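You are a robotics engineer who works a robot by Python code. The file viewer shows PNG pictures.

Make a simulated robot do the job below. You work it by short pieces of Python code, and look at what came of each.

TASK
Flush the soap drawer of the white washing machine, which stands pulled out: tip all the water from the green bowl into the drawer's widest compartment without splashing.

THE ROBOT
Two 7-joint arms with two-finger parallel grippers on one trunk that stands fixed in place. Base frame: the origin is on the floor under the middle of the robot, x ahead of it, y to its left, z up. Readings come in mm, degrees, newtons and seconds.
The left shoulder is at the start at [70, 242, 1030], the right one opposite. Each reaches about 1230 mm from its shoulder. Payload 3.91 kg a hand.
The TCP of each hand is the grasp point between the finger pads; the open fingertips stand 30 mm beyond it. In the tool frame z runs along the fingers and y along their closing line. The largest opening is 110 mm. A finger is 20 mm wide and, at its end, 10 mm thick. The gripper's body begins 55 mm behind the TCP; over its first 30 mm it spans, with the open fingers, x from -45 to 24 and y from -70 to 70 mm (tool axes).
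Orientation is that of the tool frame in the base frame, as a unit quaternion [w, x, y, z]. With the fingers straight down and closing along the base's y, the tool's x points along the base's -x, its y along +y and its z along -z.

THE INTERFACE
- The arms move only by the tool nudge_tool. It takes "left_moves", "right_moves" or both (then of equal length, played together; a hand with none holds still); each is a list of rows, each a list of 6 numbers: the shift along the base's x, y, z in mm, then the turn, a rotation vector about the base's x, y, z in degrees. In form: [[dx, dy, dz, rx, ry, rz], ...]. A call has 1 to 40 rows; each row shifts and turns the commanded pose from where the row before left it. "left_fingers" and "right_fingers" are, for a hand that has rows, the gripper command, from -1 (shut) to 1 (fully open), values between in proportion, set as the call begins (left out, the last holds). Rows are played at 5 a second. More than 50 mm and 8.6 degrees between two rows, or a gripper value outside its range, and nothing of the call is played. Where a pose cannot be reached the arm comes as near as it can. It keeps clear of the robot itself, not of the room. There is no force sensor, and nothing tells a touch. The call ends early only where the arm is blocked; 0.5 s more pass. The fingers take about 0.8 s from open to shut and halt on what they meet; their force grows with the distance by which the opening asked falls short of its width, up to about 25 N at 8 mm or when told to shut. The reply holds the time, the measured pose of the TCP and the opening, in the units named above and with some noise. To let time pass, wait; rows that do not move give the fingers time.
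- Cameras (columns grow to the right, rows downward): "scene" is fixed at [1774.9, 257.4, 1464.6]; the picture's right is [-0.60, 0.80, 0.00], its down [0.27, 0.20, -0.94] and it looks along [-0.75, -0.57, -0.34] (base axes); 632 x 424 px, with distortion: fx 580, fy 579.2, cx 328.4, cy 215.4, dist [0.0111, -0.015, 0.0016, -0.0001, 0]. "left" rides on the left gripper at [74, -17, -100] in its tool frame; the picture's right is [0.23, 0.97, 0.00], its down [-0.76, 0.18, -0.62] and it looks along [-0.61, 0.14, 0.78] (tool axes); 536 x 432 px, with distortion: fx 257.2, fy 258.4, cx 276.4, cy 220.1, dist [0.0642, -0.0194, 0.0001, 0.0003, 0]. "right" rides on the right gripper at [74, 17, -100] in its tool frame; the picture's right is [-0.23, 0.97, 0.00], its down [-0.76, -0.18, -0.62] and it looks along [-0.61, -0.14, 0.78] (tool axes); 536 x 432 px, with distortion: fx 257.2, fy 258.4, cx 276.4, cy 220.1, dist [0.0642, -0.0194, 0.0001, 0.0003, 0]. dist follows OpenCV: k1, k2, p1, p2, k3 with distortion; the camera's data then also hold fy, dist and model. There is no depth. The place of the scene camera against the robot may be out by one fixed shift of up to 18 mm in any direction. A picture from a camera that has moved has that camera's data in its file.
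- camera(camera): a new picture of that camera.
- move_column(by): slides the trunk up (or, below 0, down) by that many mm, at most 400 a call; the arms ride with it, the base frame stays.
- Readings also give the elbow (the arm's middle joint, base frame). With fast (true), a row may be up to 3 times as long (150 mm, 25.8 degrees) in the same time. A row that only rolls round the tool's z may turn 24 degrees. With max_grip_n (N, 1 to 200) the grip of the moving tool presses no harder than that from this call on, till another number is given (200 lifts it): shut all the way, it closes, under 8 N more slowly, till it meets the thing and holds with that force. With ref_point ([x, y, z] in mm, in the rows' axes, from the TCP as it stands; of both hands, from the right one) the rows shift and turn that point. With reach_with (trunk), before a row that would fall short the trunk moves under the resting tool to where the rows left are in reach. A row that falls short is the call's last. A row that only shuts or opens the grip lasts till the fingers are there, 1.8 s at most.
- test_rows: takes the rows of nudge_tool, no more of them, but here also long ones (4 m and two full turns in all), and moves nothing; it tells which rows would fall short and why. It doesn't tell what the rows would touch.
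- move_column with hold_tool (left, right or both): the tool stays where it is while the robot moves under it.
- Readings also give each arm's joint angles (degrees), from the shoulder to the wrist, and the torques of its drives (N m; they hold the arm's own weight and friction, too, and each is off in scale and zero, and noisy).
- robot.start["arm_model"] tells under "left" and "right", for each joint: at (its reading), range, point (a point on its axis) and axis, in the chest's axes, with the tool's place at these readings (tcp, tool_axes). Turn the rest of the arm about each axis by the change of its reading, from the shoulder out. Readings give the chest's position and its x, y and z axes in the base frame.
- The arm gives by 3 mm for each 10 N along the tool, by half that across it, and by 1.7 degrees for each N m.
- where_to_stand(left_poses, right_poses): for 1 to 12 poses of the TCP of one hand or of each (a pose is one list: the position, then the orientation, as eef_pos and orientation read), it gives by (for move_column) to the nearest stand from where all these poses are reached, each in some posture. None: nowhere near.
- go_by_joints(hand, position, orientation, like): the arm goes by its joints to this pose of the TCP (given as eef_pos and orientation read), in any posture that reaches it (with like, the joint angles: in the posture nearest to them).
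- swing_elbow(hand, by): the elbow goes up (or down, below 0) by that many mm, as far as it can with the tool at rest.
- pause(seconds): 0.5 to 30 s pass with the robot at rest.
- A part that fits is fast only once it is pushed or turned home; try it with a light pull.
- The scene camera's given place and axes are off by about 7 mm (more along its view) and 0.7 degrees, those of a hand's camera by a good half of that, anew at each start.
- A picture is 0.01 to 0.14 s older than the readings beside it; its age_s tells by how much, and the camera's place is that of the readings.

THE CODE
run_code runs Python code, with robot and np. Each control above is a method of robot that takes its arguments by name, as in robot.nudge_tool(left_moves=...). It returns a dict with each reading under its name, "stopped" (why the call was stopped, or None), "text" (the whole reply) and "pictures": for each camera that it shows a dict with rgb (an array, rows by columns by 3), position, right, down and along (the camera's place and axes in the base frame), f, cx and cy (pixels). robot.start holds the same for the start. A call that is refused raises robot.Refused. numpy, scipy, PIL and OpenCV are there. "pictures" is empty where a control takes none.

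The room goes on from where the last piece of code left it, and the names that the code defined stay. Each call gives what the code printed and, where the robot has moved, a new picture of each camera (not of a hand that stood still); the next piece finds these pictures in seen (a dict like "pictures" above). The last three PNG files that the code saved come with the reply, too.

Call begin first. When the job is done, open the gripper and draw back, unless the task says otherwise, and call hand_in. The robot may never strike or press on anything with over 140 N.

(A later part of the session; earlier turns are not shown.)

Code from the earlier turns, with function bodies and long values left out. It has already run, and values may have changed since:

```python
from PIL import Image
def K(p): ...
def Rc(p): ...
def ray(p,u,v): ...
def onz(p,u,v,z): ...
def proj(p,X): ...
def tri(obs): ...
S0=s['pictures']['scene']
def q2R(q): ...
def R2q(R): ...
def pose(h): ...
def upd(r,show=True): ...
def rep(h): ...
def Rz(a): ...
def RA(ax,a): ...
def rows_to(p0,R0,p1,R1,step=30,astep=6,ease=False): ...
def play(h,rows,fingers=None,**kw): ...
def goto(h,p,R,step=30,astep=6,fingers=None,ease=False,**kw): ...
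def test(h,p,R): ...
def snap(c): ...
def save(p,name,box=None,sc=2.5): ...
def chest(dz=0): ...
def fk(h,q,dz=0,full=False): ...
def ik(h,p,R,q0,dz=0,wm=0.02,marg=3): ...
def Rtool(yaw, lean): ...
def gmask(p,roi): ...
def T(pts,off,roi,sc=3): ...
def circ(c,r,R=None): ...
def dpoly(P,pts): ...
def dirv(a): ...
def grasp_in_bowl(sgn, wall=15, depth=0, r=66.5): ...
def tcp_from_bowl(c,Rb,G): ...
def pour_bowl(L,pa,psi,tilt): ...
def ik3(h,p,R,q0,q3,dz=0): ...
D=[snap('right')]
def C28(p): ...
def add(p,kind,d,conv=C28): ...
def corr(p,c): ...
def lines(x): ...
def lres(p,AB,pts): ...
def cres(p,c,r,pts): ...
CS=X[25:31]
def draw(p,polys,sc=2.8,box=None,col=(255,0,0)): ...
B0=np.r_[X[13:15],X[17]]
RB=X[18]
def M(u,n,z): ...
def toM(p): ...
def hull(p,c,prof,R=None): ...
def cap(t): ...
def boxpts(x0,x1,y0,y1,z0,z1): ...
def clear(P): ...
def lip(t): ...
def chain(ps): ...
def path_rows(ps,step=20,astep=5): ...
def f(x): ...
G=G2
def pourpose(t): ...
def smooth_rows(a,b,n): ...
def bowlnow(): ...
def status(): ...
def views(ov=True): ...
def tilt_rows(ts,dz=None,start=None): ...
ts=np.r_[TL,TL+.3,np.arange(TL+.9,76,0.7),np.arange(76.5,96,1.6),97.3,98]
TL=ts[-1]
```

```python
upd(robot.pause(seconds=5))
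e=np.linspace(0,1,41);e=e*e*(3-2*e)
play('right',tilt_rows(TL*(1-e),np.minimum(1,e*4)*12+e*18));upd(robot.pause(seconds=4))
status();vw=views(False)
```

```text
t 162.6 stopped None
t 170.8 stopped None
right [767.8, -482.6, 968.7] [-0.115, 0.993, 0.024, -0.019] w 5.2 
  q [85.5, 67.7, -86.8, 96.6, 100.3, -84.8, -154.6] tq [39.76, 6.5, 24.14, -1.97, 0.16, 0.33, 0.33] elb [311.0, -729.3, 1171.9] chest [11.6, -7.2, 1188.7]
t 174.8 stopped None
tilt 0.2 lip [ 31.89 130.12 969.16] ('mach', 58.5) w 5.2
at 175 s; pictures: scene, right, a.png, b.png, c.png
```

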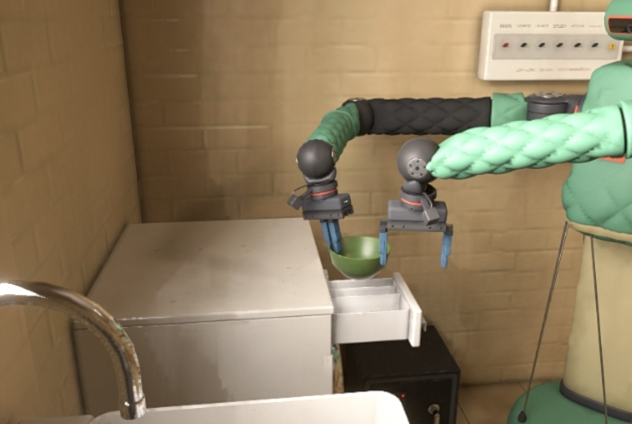

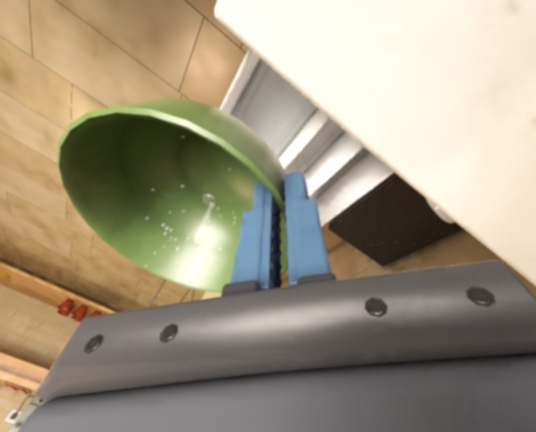

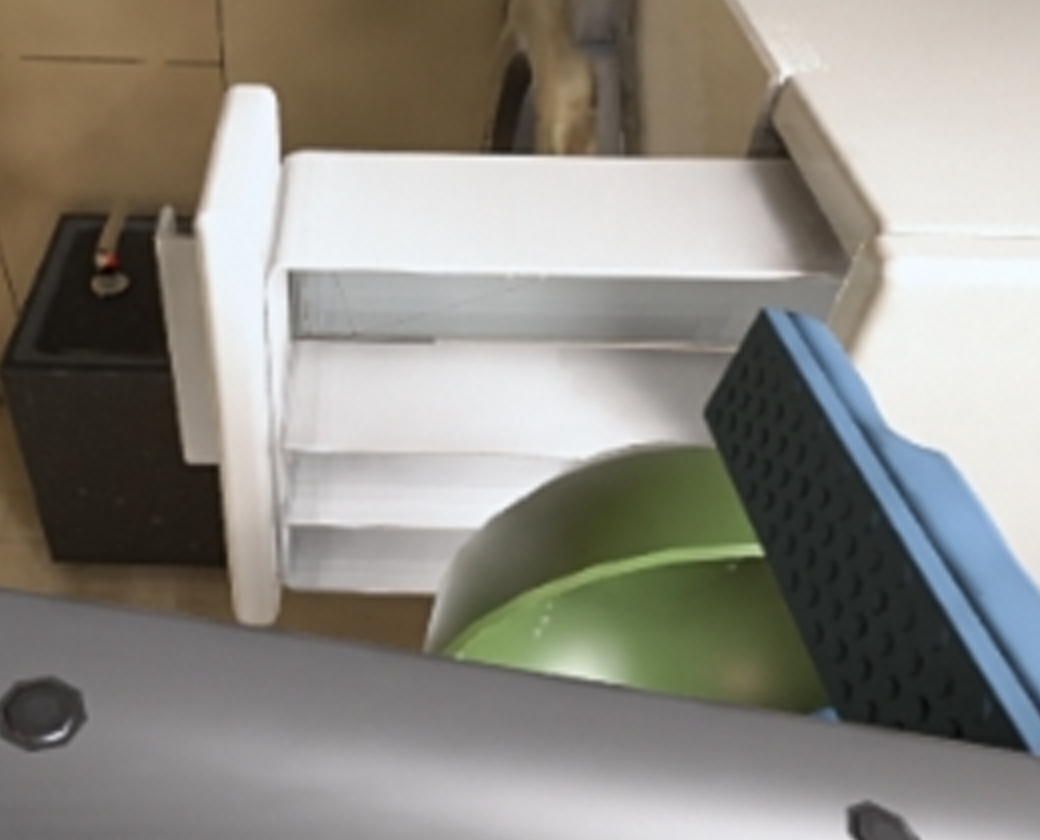

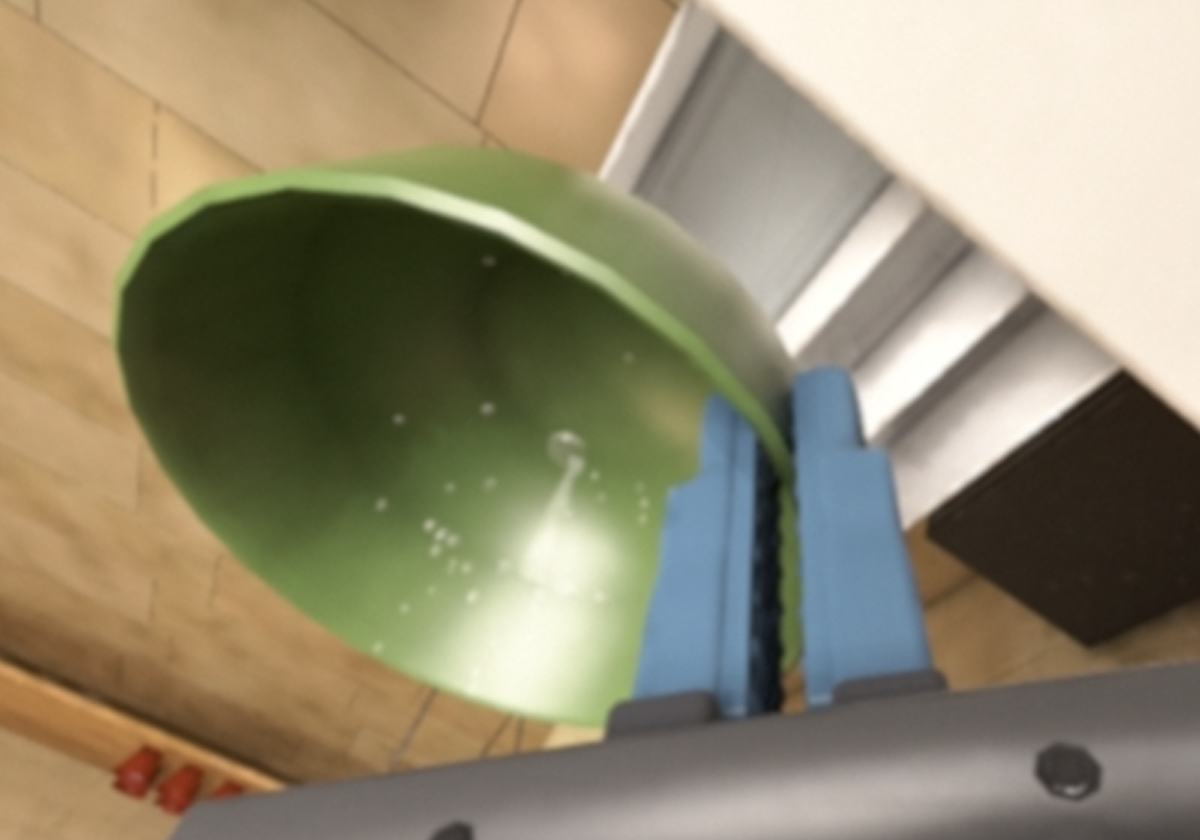

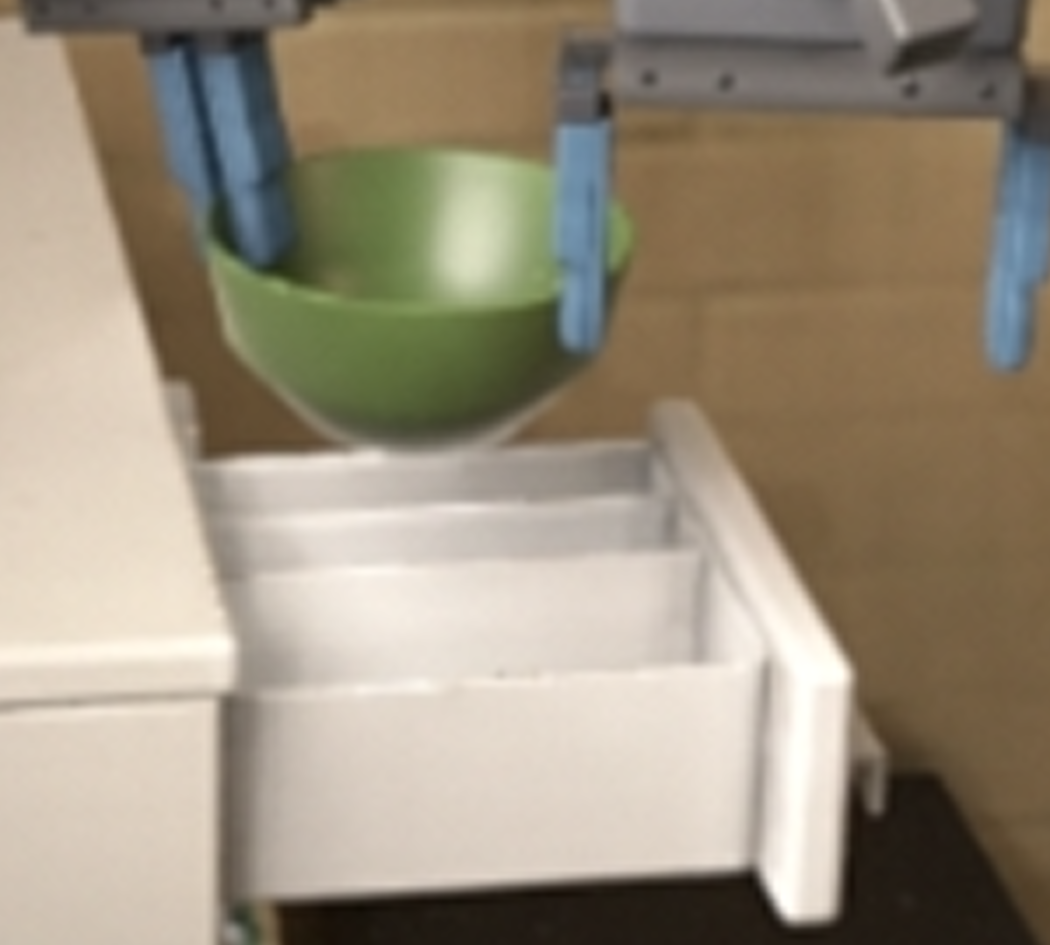

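```python
bp,bR=tcp_from_bowl(B0,Rz(186),G);print(bp)
rows=smooth_rows(pose('right'),(bp+[0,0,40],bR),36)
t=robot.test_rows(right_moves=rows+[[0,0,-40,0,0,0]])['text'];print(t)
if 'every row' in t:
    play('right',rows);goto('right',bp+[0,0,15],bR,step=5,ease=True)
    print(bowlnow()[0],B0)
    draw(corr(snap('scene'),CS),[circ(B0,RB)],8,(110,220,230,320)).save('a.png')
```

```text
[ 971.92 -763.22  920.51]
every row is in reach
t 183.0 stopped None
right [971.8, -764.6, 960.7] [-0.095, 0.711, -0.694, 0.068] w 5.2 
  q [88.6, 52.5, -89.6, 43.3, 94.2, -75.5, -101.1] tq [52.02, 3.89, 16.88, -2.67, -0.11, 0.75, 0.25] elb [427.7, -650.6, 1171.8] chest [13.3, -7.0, 1179.8]
t 185.2 stopped None
right [971.4, -761.5, 935.6] [-0.092, 0.707, -0.698, 0.071] w 5.2 
  q [86.6, 52.5, -89.2, 43.7, 93.6, -73.9, -100.3] tq [51.61, 4.69, 17.31, -2.38, -0.01, 0.94, 0.18] elb [425.5, -648.4, 1159.4] chest [13.3, -7.0, 1179.8]
[1037.66 -755.01  936.36] [1038.13 -756.26  921.34]
at 185 s; pictures: scene, right, a.png
```

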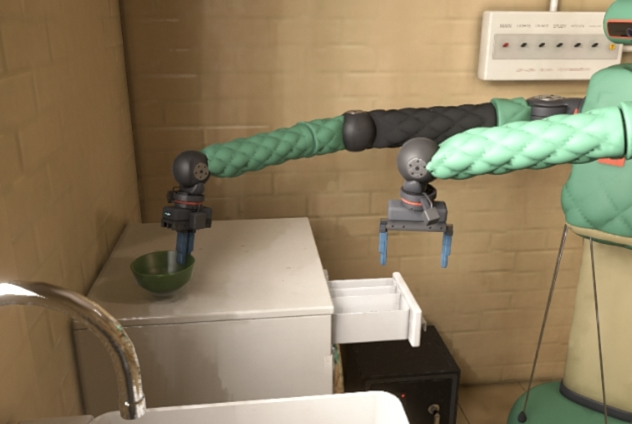

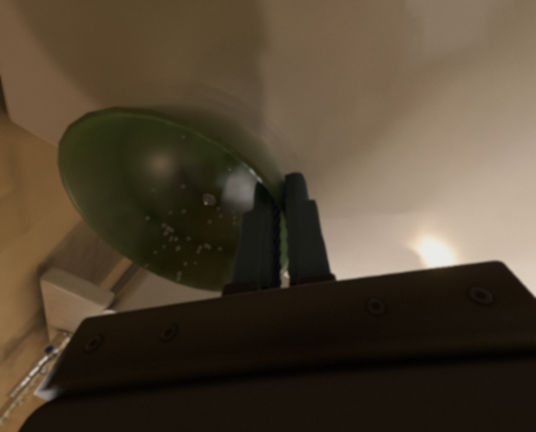

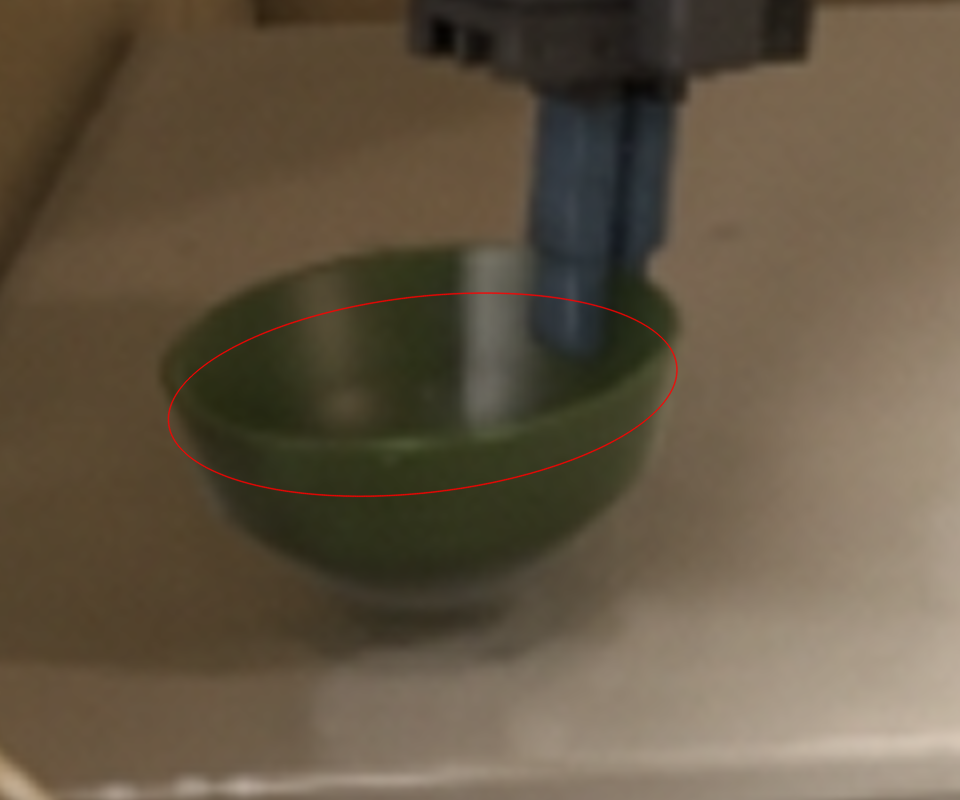

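```python
play('right',[[0,0,-d,0,0,0] for d in (1,2,2,2,2,1.5,1.5,1,1,.7,.5)]+[[0]*6])
Sa=snap('scene')
play('right',[[0]*6]*4,fingers=-0.8)
play('right',[[0]*6]*4,fingers=-0.5)
Sb=snap('scene')
draw(corr(Sa,CS),[circ(B0,RB)],8,(110,220,230,320)).save('a.png');draw(corr(Sb,CS),[circ(B0,RB)],8,(110,220,230,320)).save('b.png')
```

```text
t 187.6 stopped None
right [973.0, -763.4, 921.3] [-0.093, 0.707, -0.697, 0.071] w 5.2 
  q [85.4, 52.3, -88.6, 43.2, 93.6, -73.0, -100.7] tq [50.94, 6.04, 16.0, -2.14, -0.21, 0.78, 0.24] elb [427.1, -645.3, 1151.1] chest [13.2, -6.9, 1179.8]
t 189.0 stopped None
right [971.5, -764.0, 918.7] [-0.093, 0.707, -0.697, 0.071] w 11.1 
  q [85.4, 52.1, -88.6, 42.8, 93.7, -73.1, -100.9] tq [49.23, 6.31, 15.75, -2.99, -0.18, 0.5, 0.33] elb [428.6, -645.3, 1155.5] chest [12.9, -6.7, 1179.8]
t 190.2 stopped None
right [971.2, -763.7, 919.1] [-0.092, 0.707, -0.698, 0.068] w 27.2 
  q [85.4, 52.1, -88.5, 42.9, 93.7, -73.2, -100.9] tq [49.66, 6.54, 15.69, -2.5, -0.17, 0.44, 0.24] elb [430.6, -648.7, 1147.3] chest [12.9, -6.7, 1179.8]
at 190 s; pictures: scene, right, a.png, b.png
```

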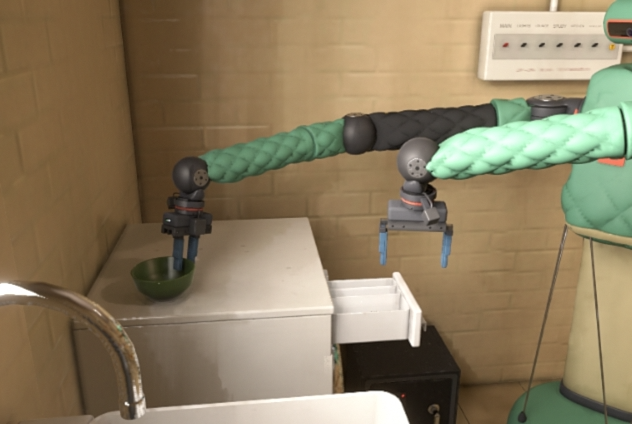

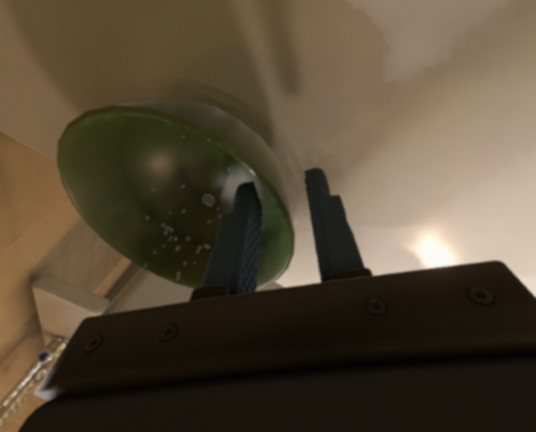

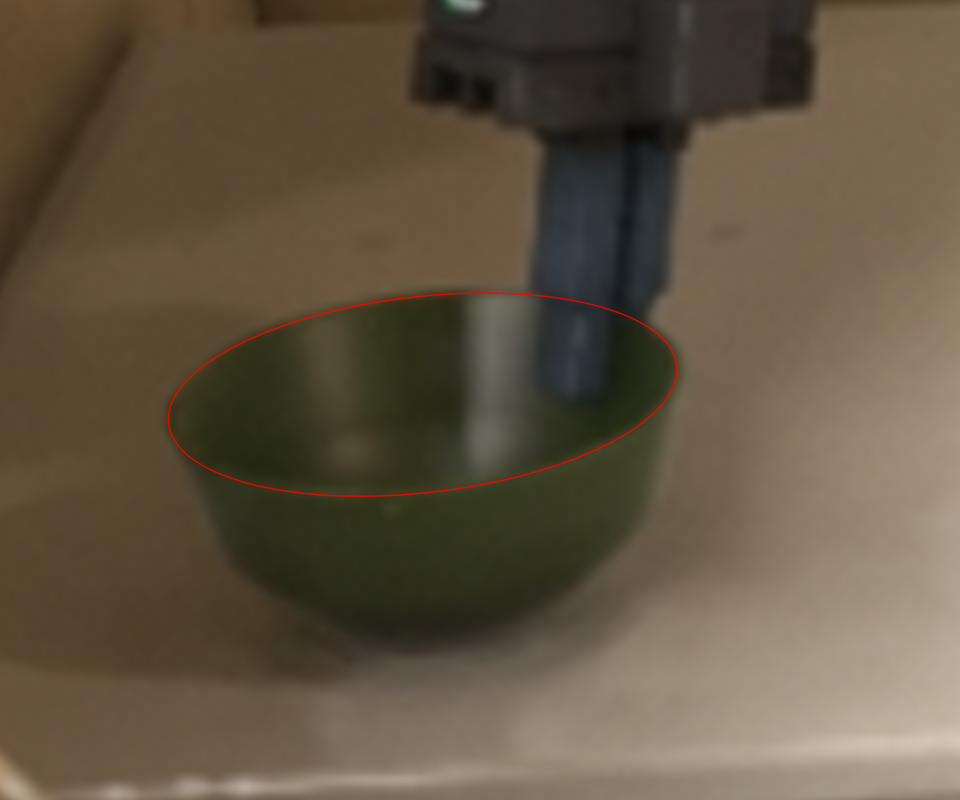

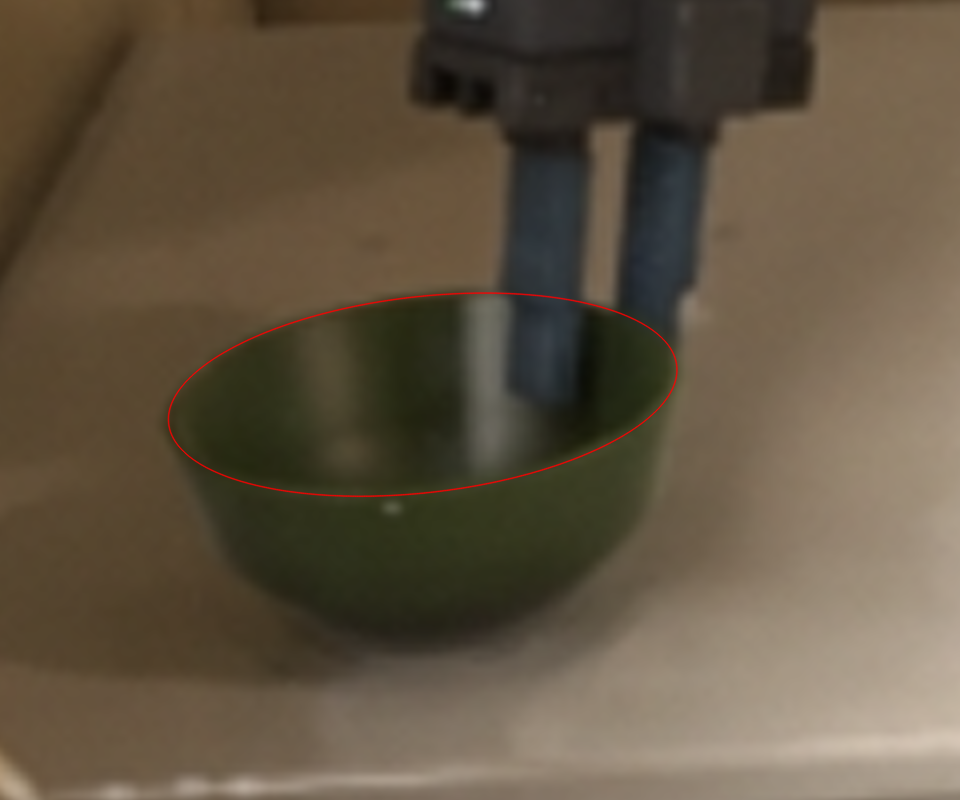

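```python
p,R=pose('right');goto('right',p-R.apply([0,0,1])*130,R,step=15,ease=True)
goto('left',[850,-20,1200],Rtool(200,5),step=35)
p0,R0_=pose('right');rows=rows_to(p0,R0_,np.array([830,-560,1070.]),Rtool(30,5),35,7)+rows_to(np.array([830,-560,1070.]),Rtool(30,5),np.array([720,-385,1000.]),Rtool(-30,-5),35,7)
t=robot.test_rows(right_moves=rows)['text'];print(t)
if 'every row' in t:
    play('right',rows,fingers=1);F=snap('right')
    a=Image.fromarray(D[1]['rgb']).crop((100,0,420,260)).resize((800,650),Image.BICUBIC);b=Image.fromarray(F['rgb']).crop((100,0,420,260)).resize((800,650),Image.BICUBIC)
    Image.fromarray(np.hstack([np.array(a),np.array(b)])).save('a.png')
```

```text
t 193.4 stopped None
right [942.8, -767.0, 1046.5] [-0.092, 0.707, -0.698, 0.068] w 27.2 
  q [94.1, 56.9, -89.1, 50.7, 92.2, -81.4, -97.3] tq [46.63, 0.78, 17.18, -1.81, -0.05, 0.52, 0.28] elb [394.5, -674.7, 1207.0] chest [12.0, -7.3, 1179.9]
t 196.3 stopped None
left [850.1, -16.3, 1199.1] [0.01, 0.984, 0.176, -0.042] w 110.0 
  q [113.9, 20.1, -103.0, 79.6, -62.9, 90.5, 77.2] tq [53.14, -0.42, 17.18, -7.05, -0.04, 0.04, 0.18] elb [551.3, 395.7, 1384.7] chest [12.9, -3.9, 1181.4]
every row is in reach
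t 200.8 stopped None
right [721.2, -386.1, 996.1] [-0.041, 0.257, 0.966, 0.01] w 110.1 
  q [94.3, 64.0, -94.0, 108.3, 95.9, -90.4, 74.0] tq [38.58, -0.28, 21.82, -2.73, -0.17, 0.22, 0.34] elb [340.8, -713.9, 1199.7] chest [11.9, -4.4, 1181.2]
at 201 s; pictures: scene, right, left, a.png
```

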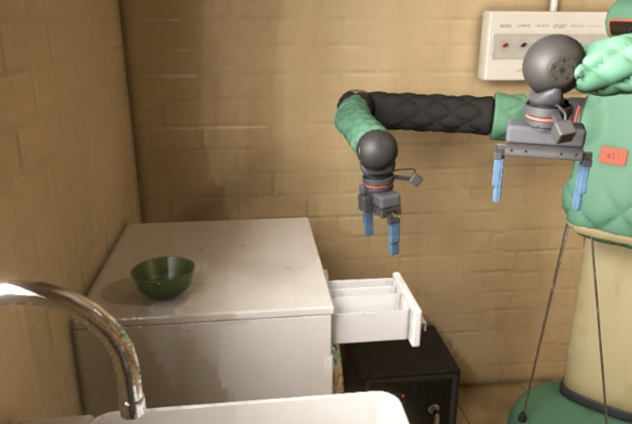

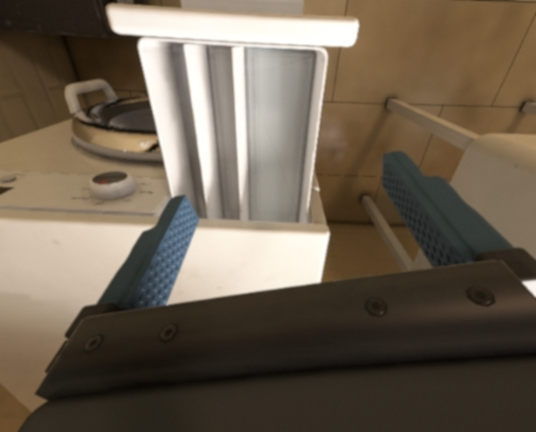

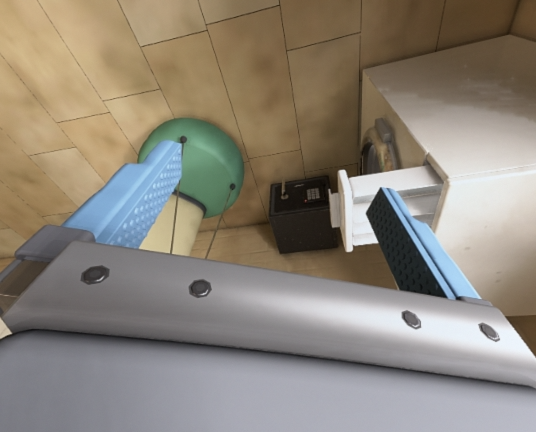

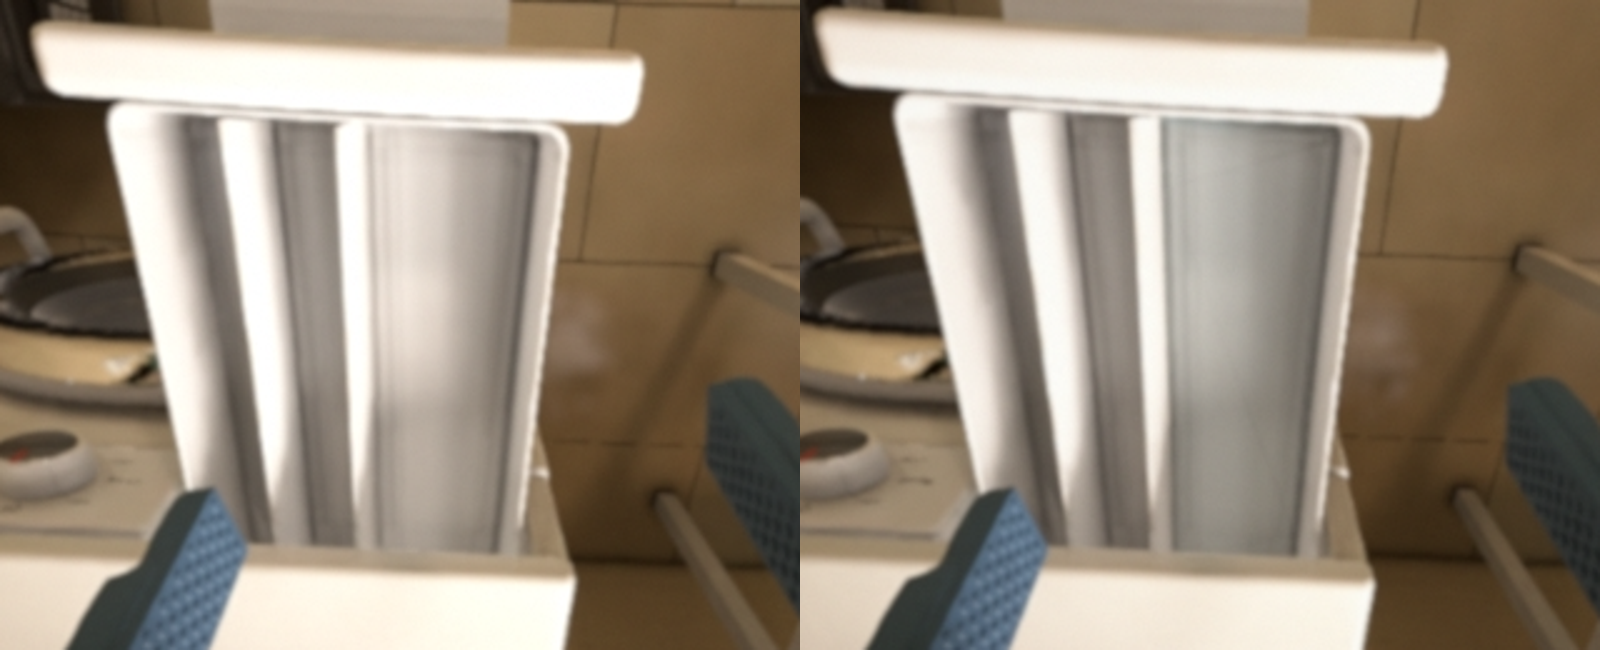

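```python
goto('right',[720,-440,1150],Rtool(-30,5),step=30)
Sf=snap('scene')
a=Image.fromarray(S0['rgb']).crop((70,200,470,380)).resize((1400,630),Image.BICUBIC);b=Image.fromarray(Sf['rgb']).crop((70,200,470,380)).resize((1400,630),Image.BICUBIC)
Image.fromarray(np.vstack([np.array(a),np.array(b)])).save('a.png')
```

```text
t 202.5 stopped None
right [722.6, -438.3, 1153.8] [0.04, 0.259, 0.965, -0.009] w 110.1 
  q [103.8, 67.1, -88.7, 108.0, 94.5, -99.7, 71.1] tq [35.82, -4.18, 21.5, -5.18, -0.2, 0.25, 0.23] elb [305.7, -724.8, 1243.6] chest [11.4, -3.7, 1185.2]
at 202 s; pictures: scene, right, a.png
```

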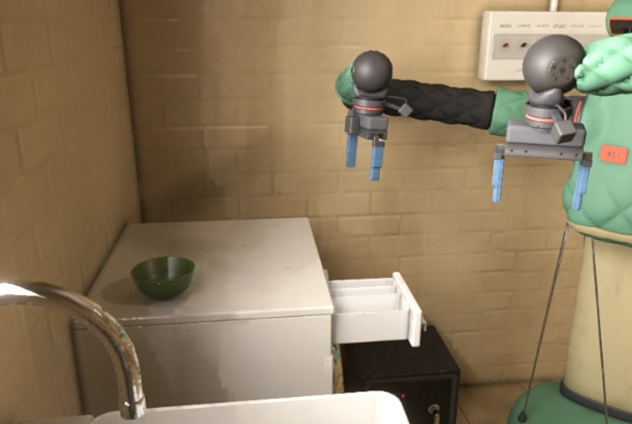

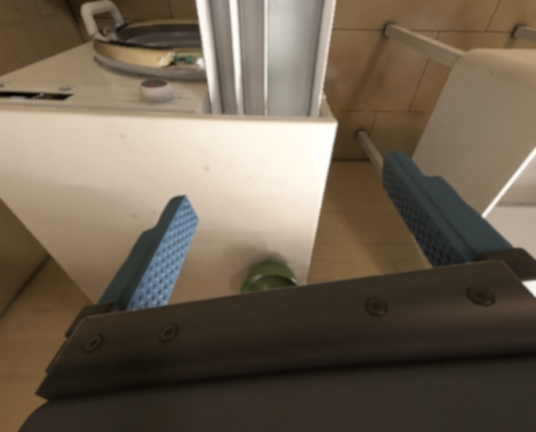

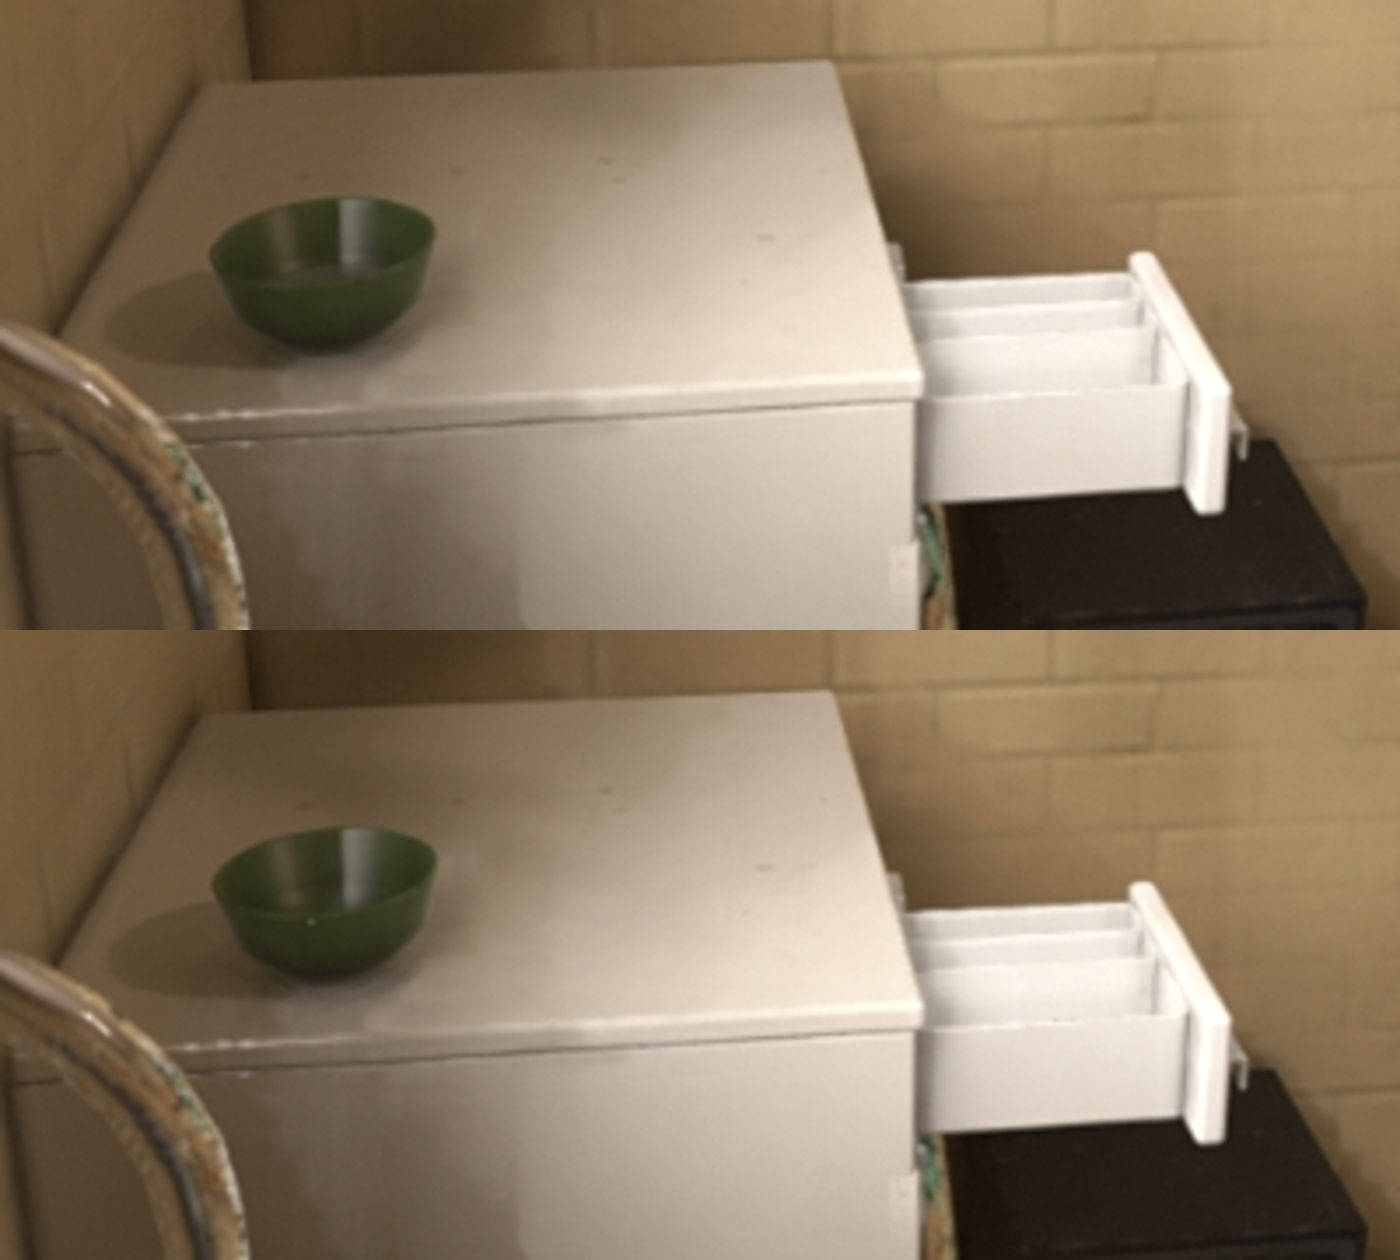

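Request:
hand_in()

```text
Handed in.
```

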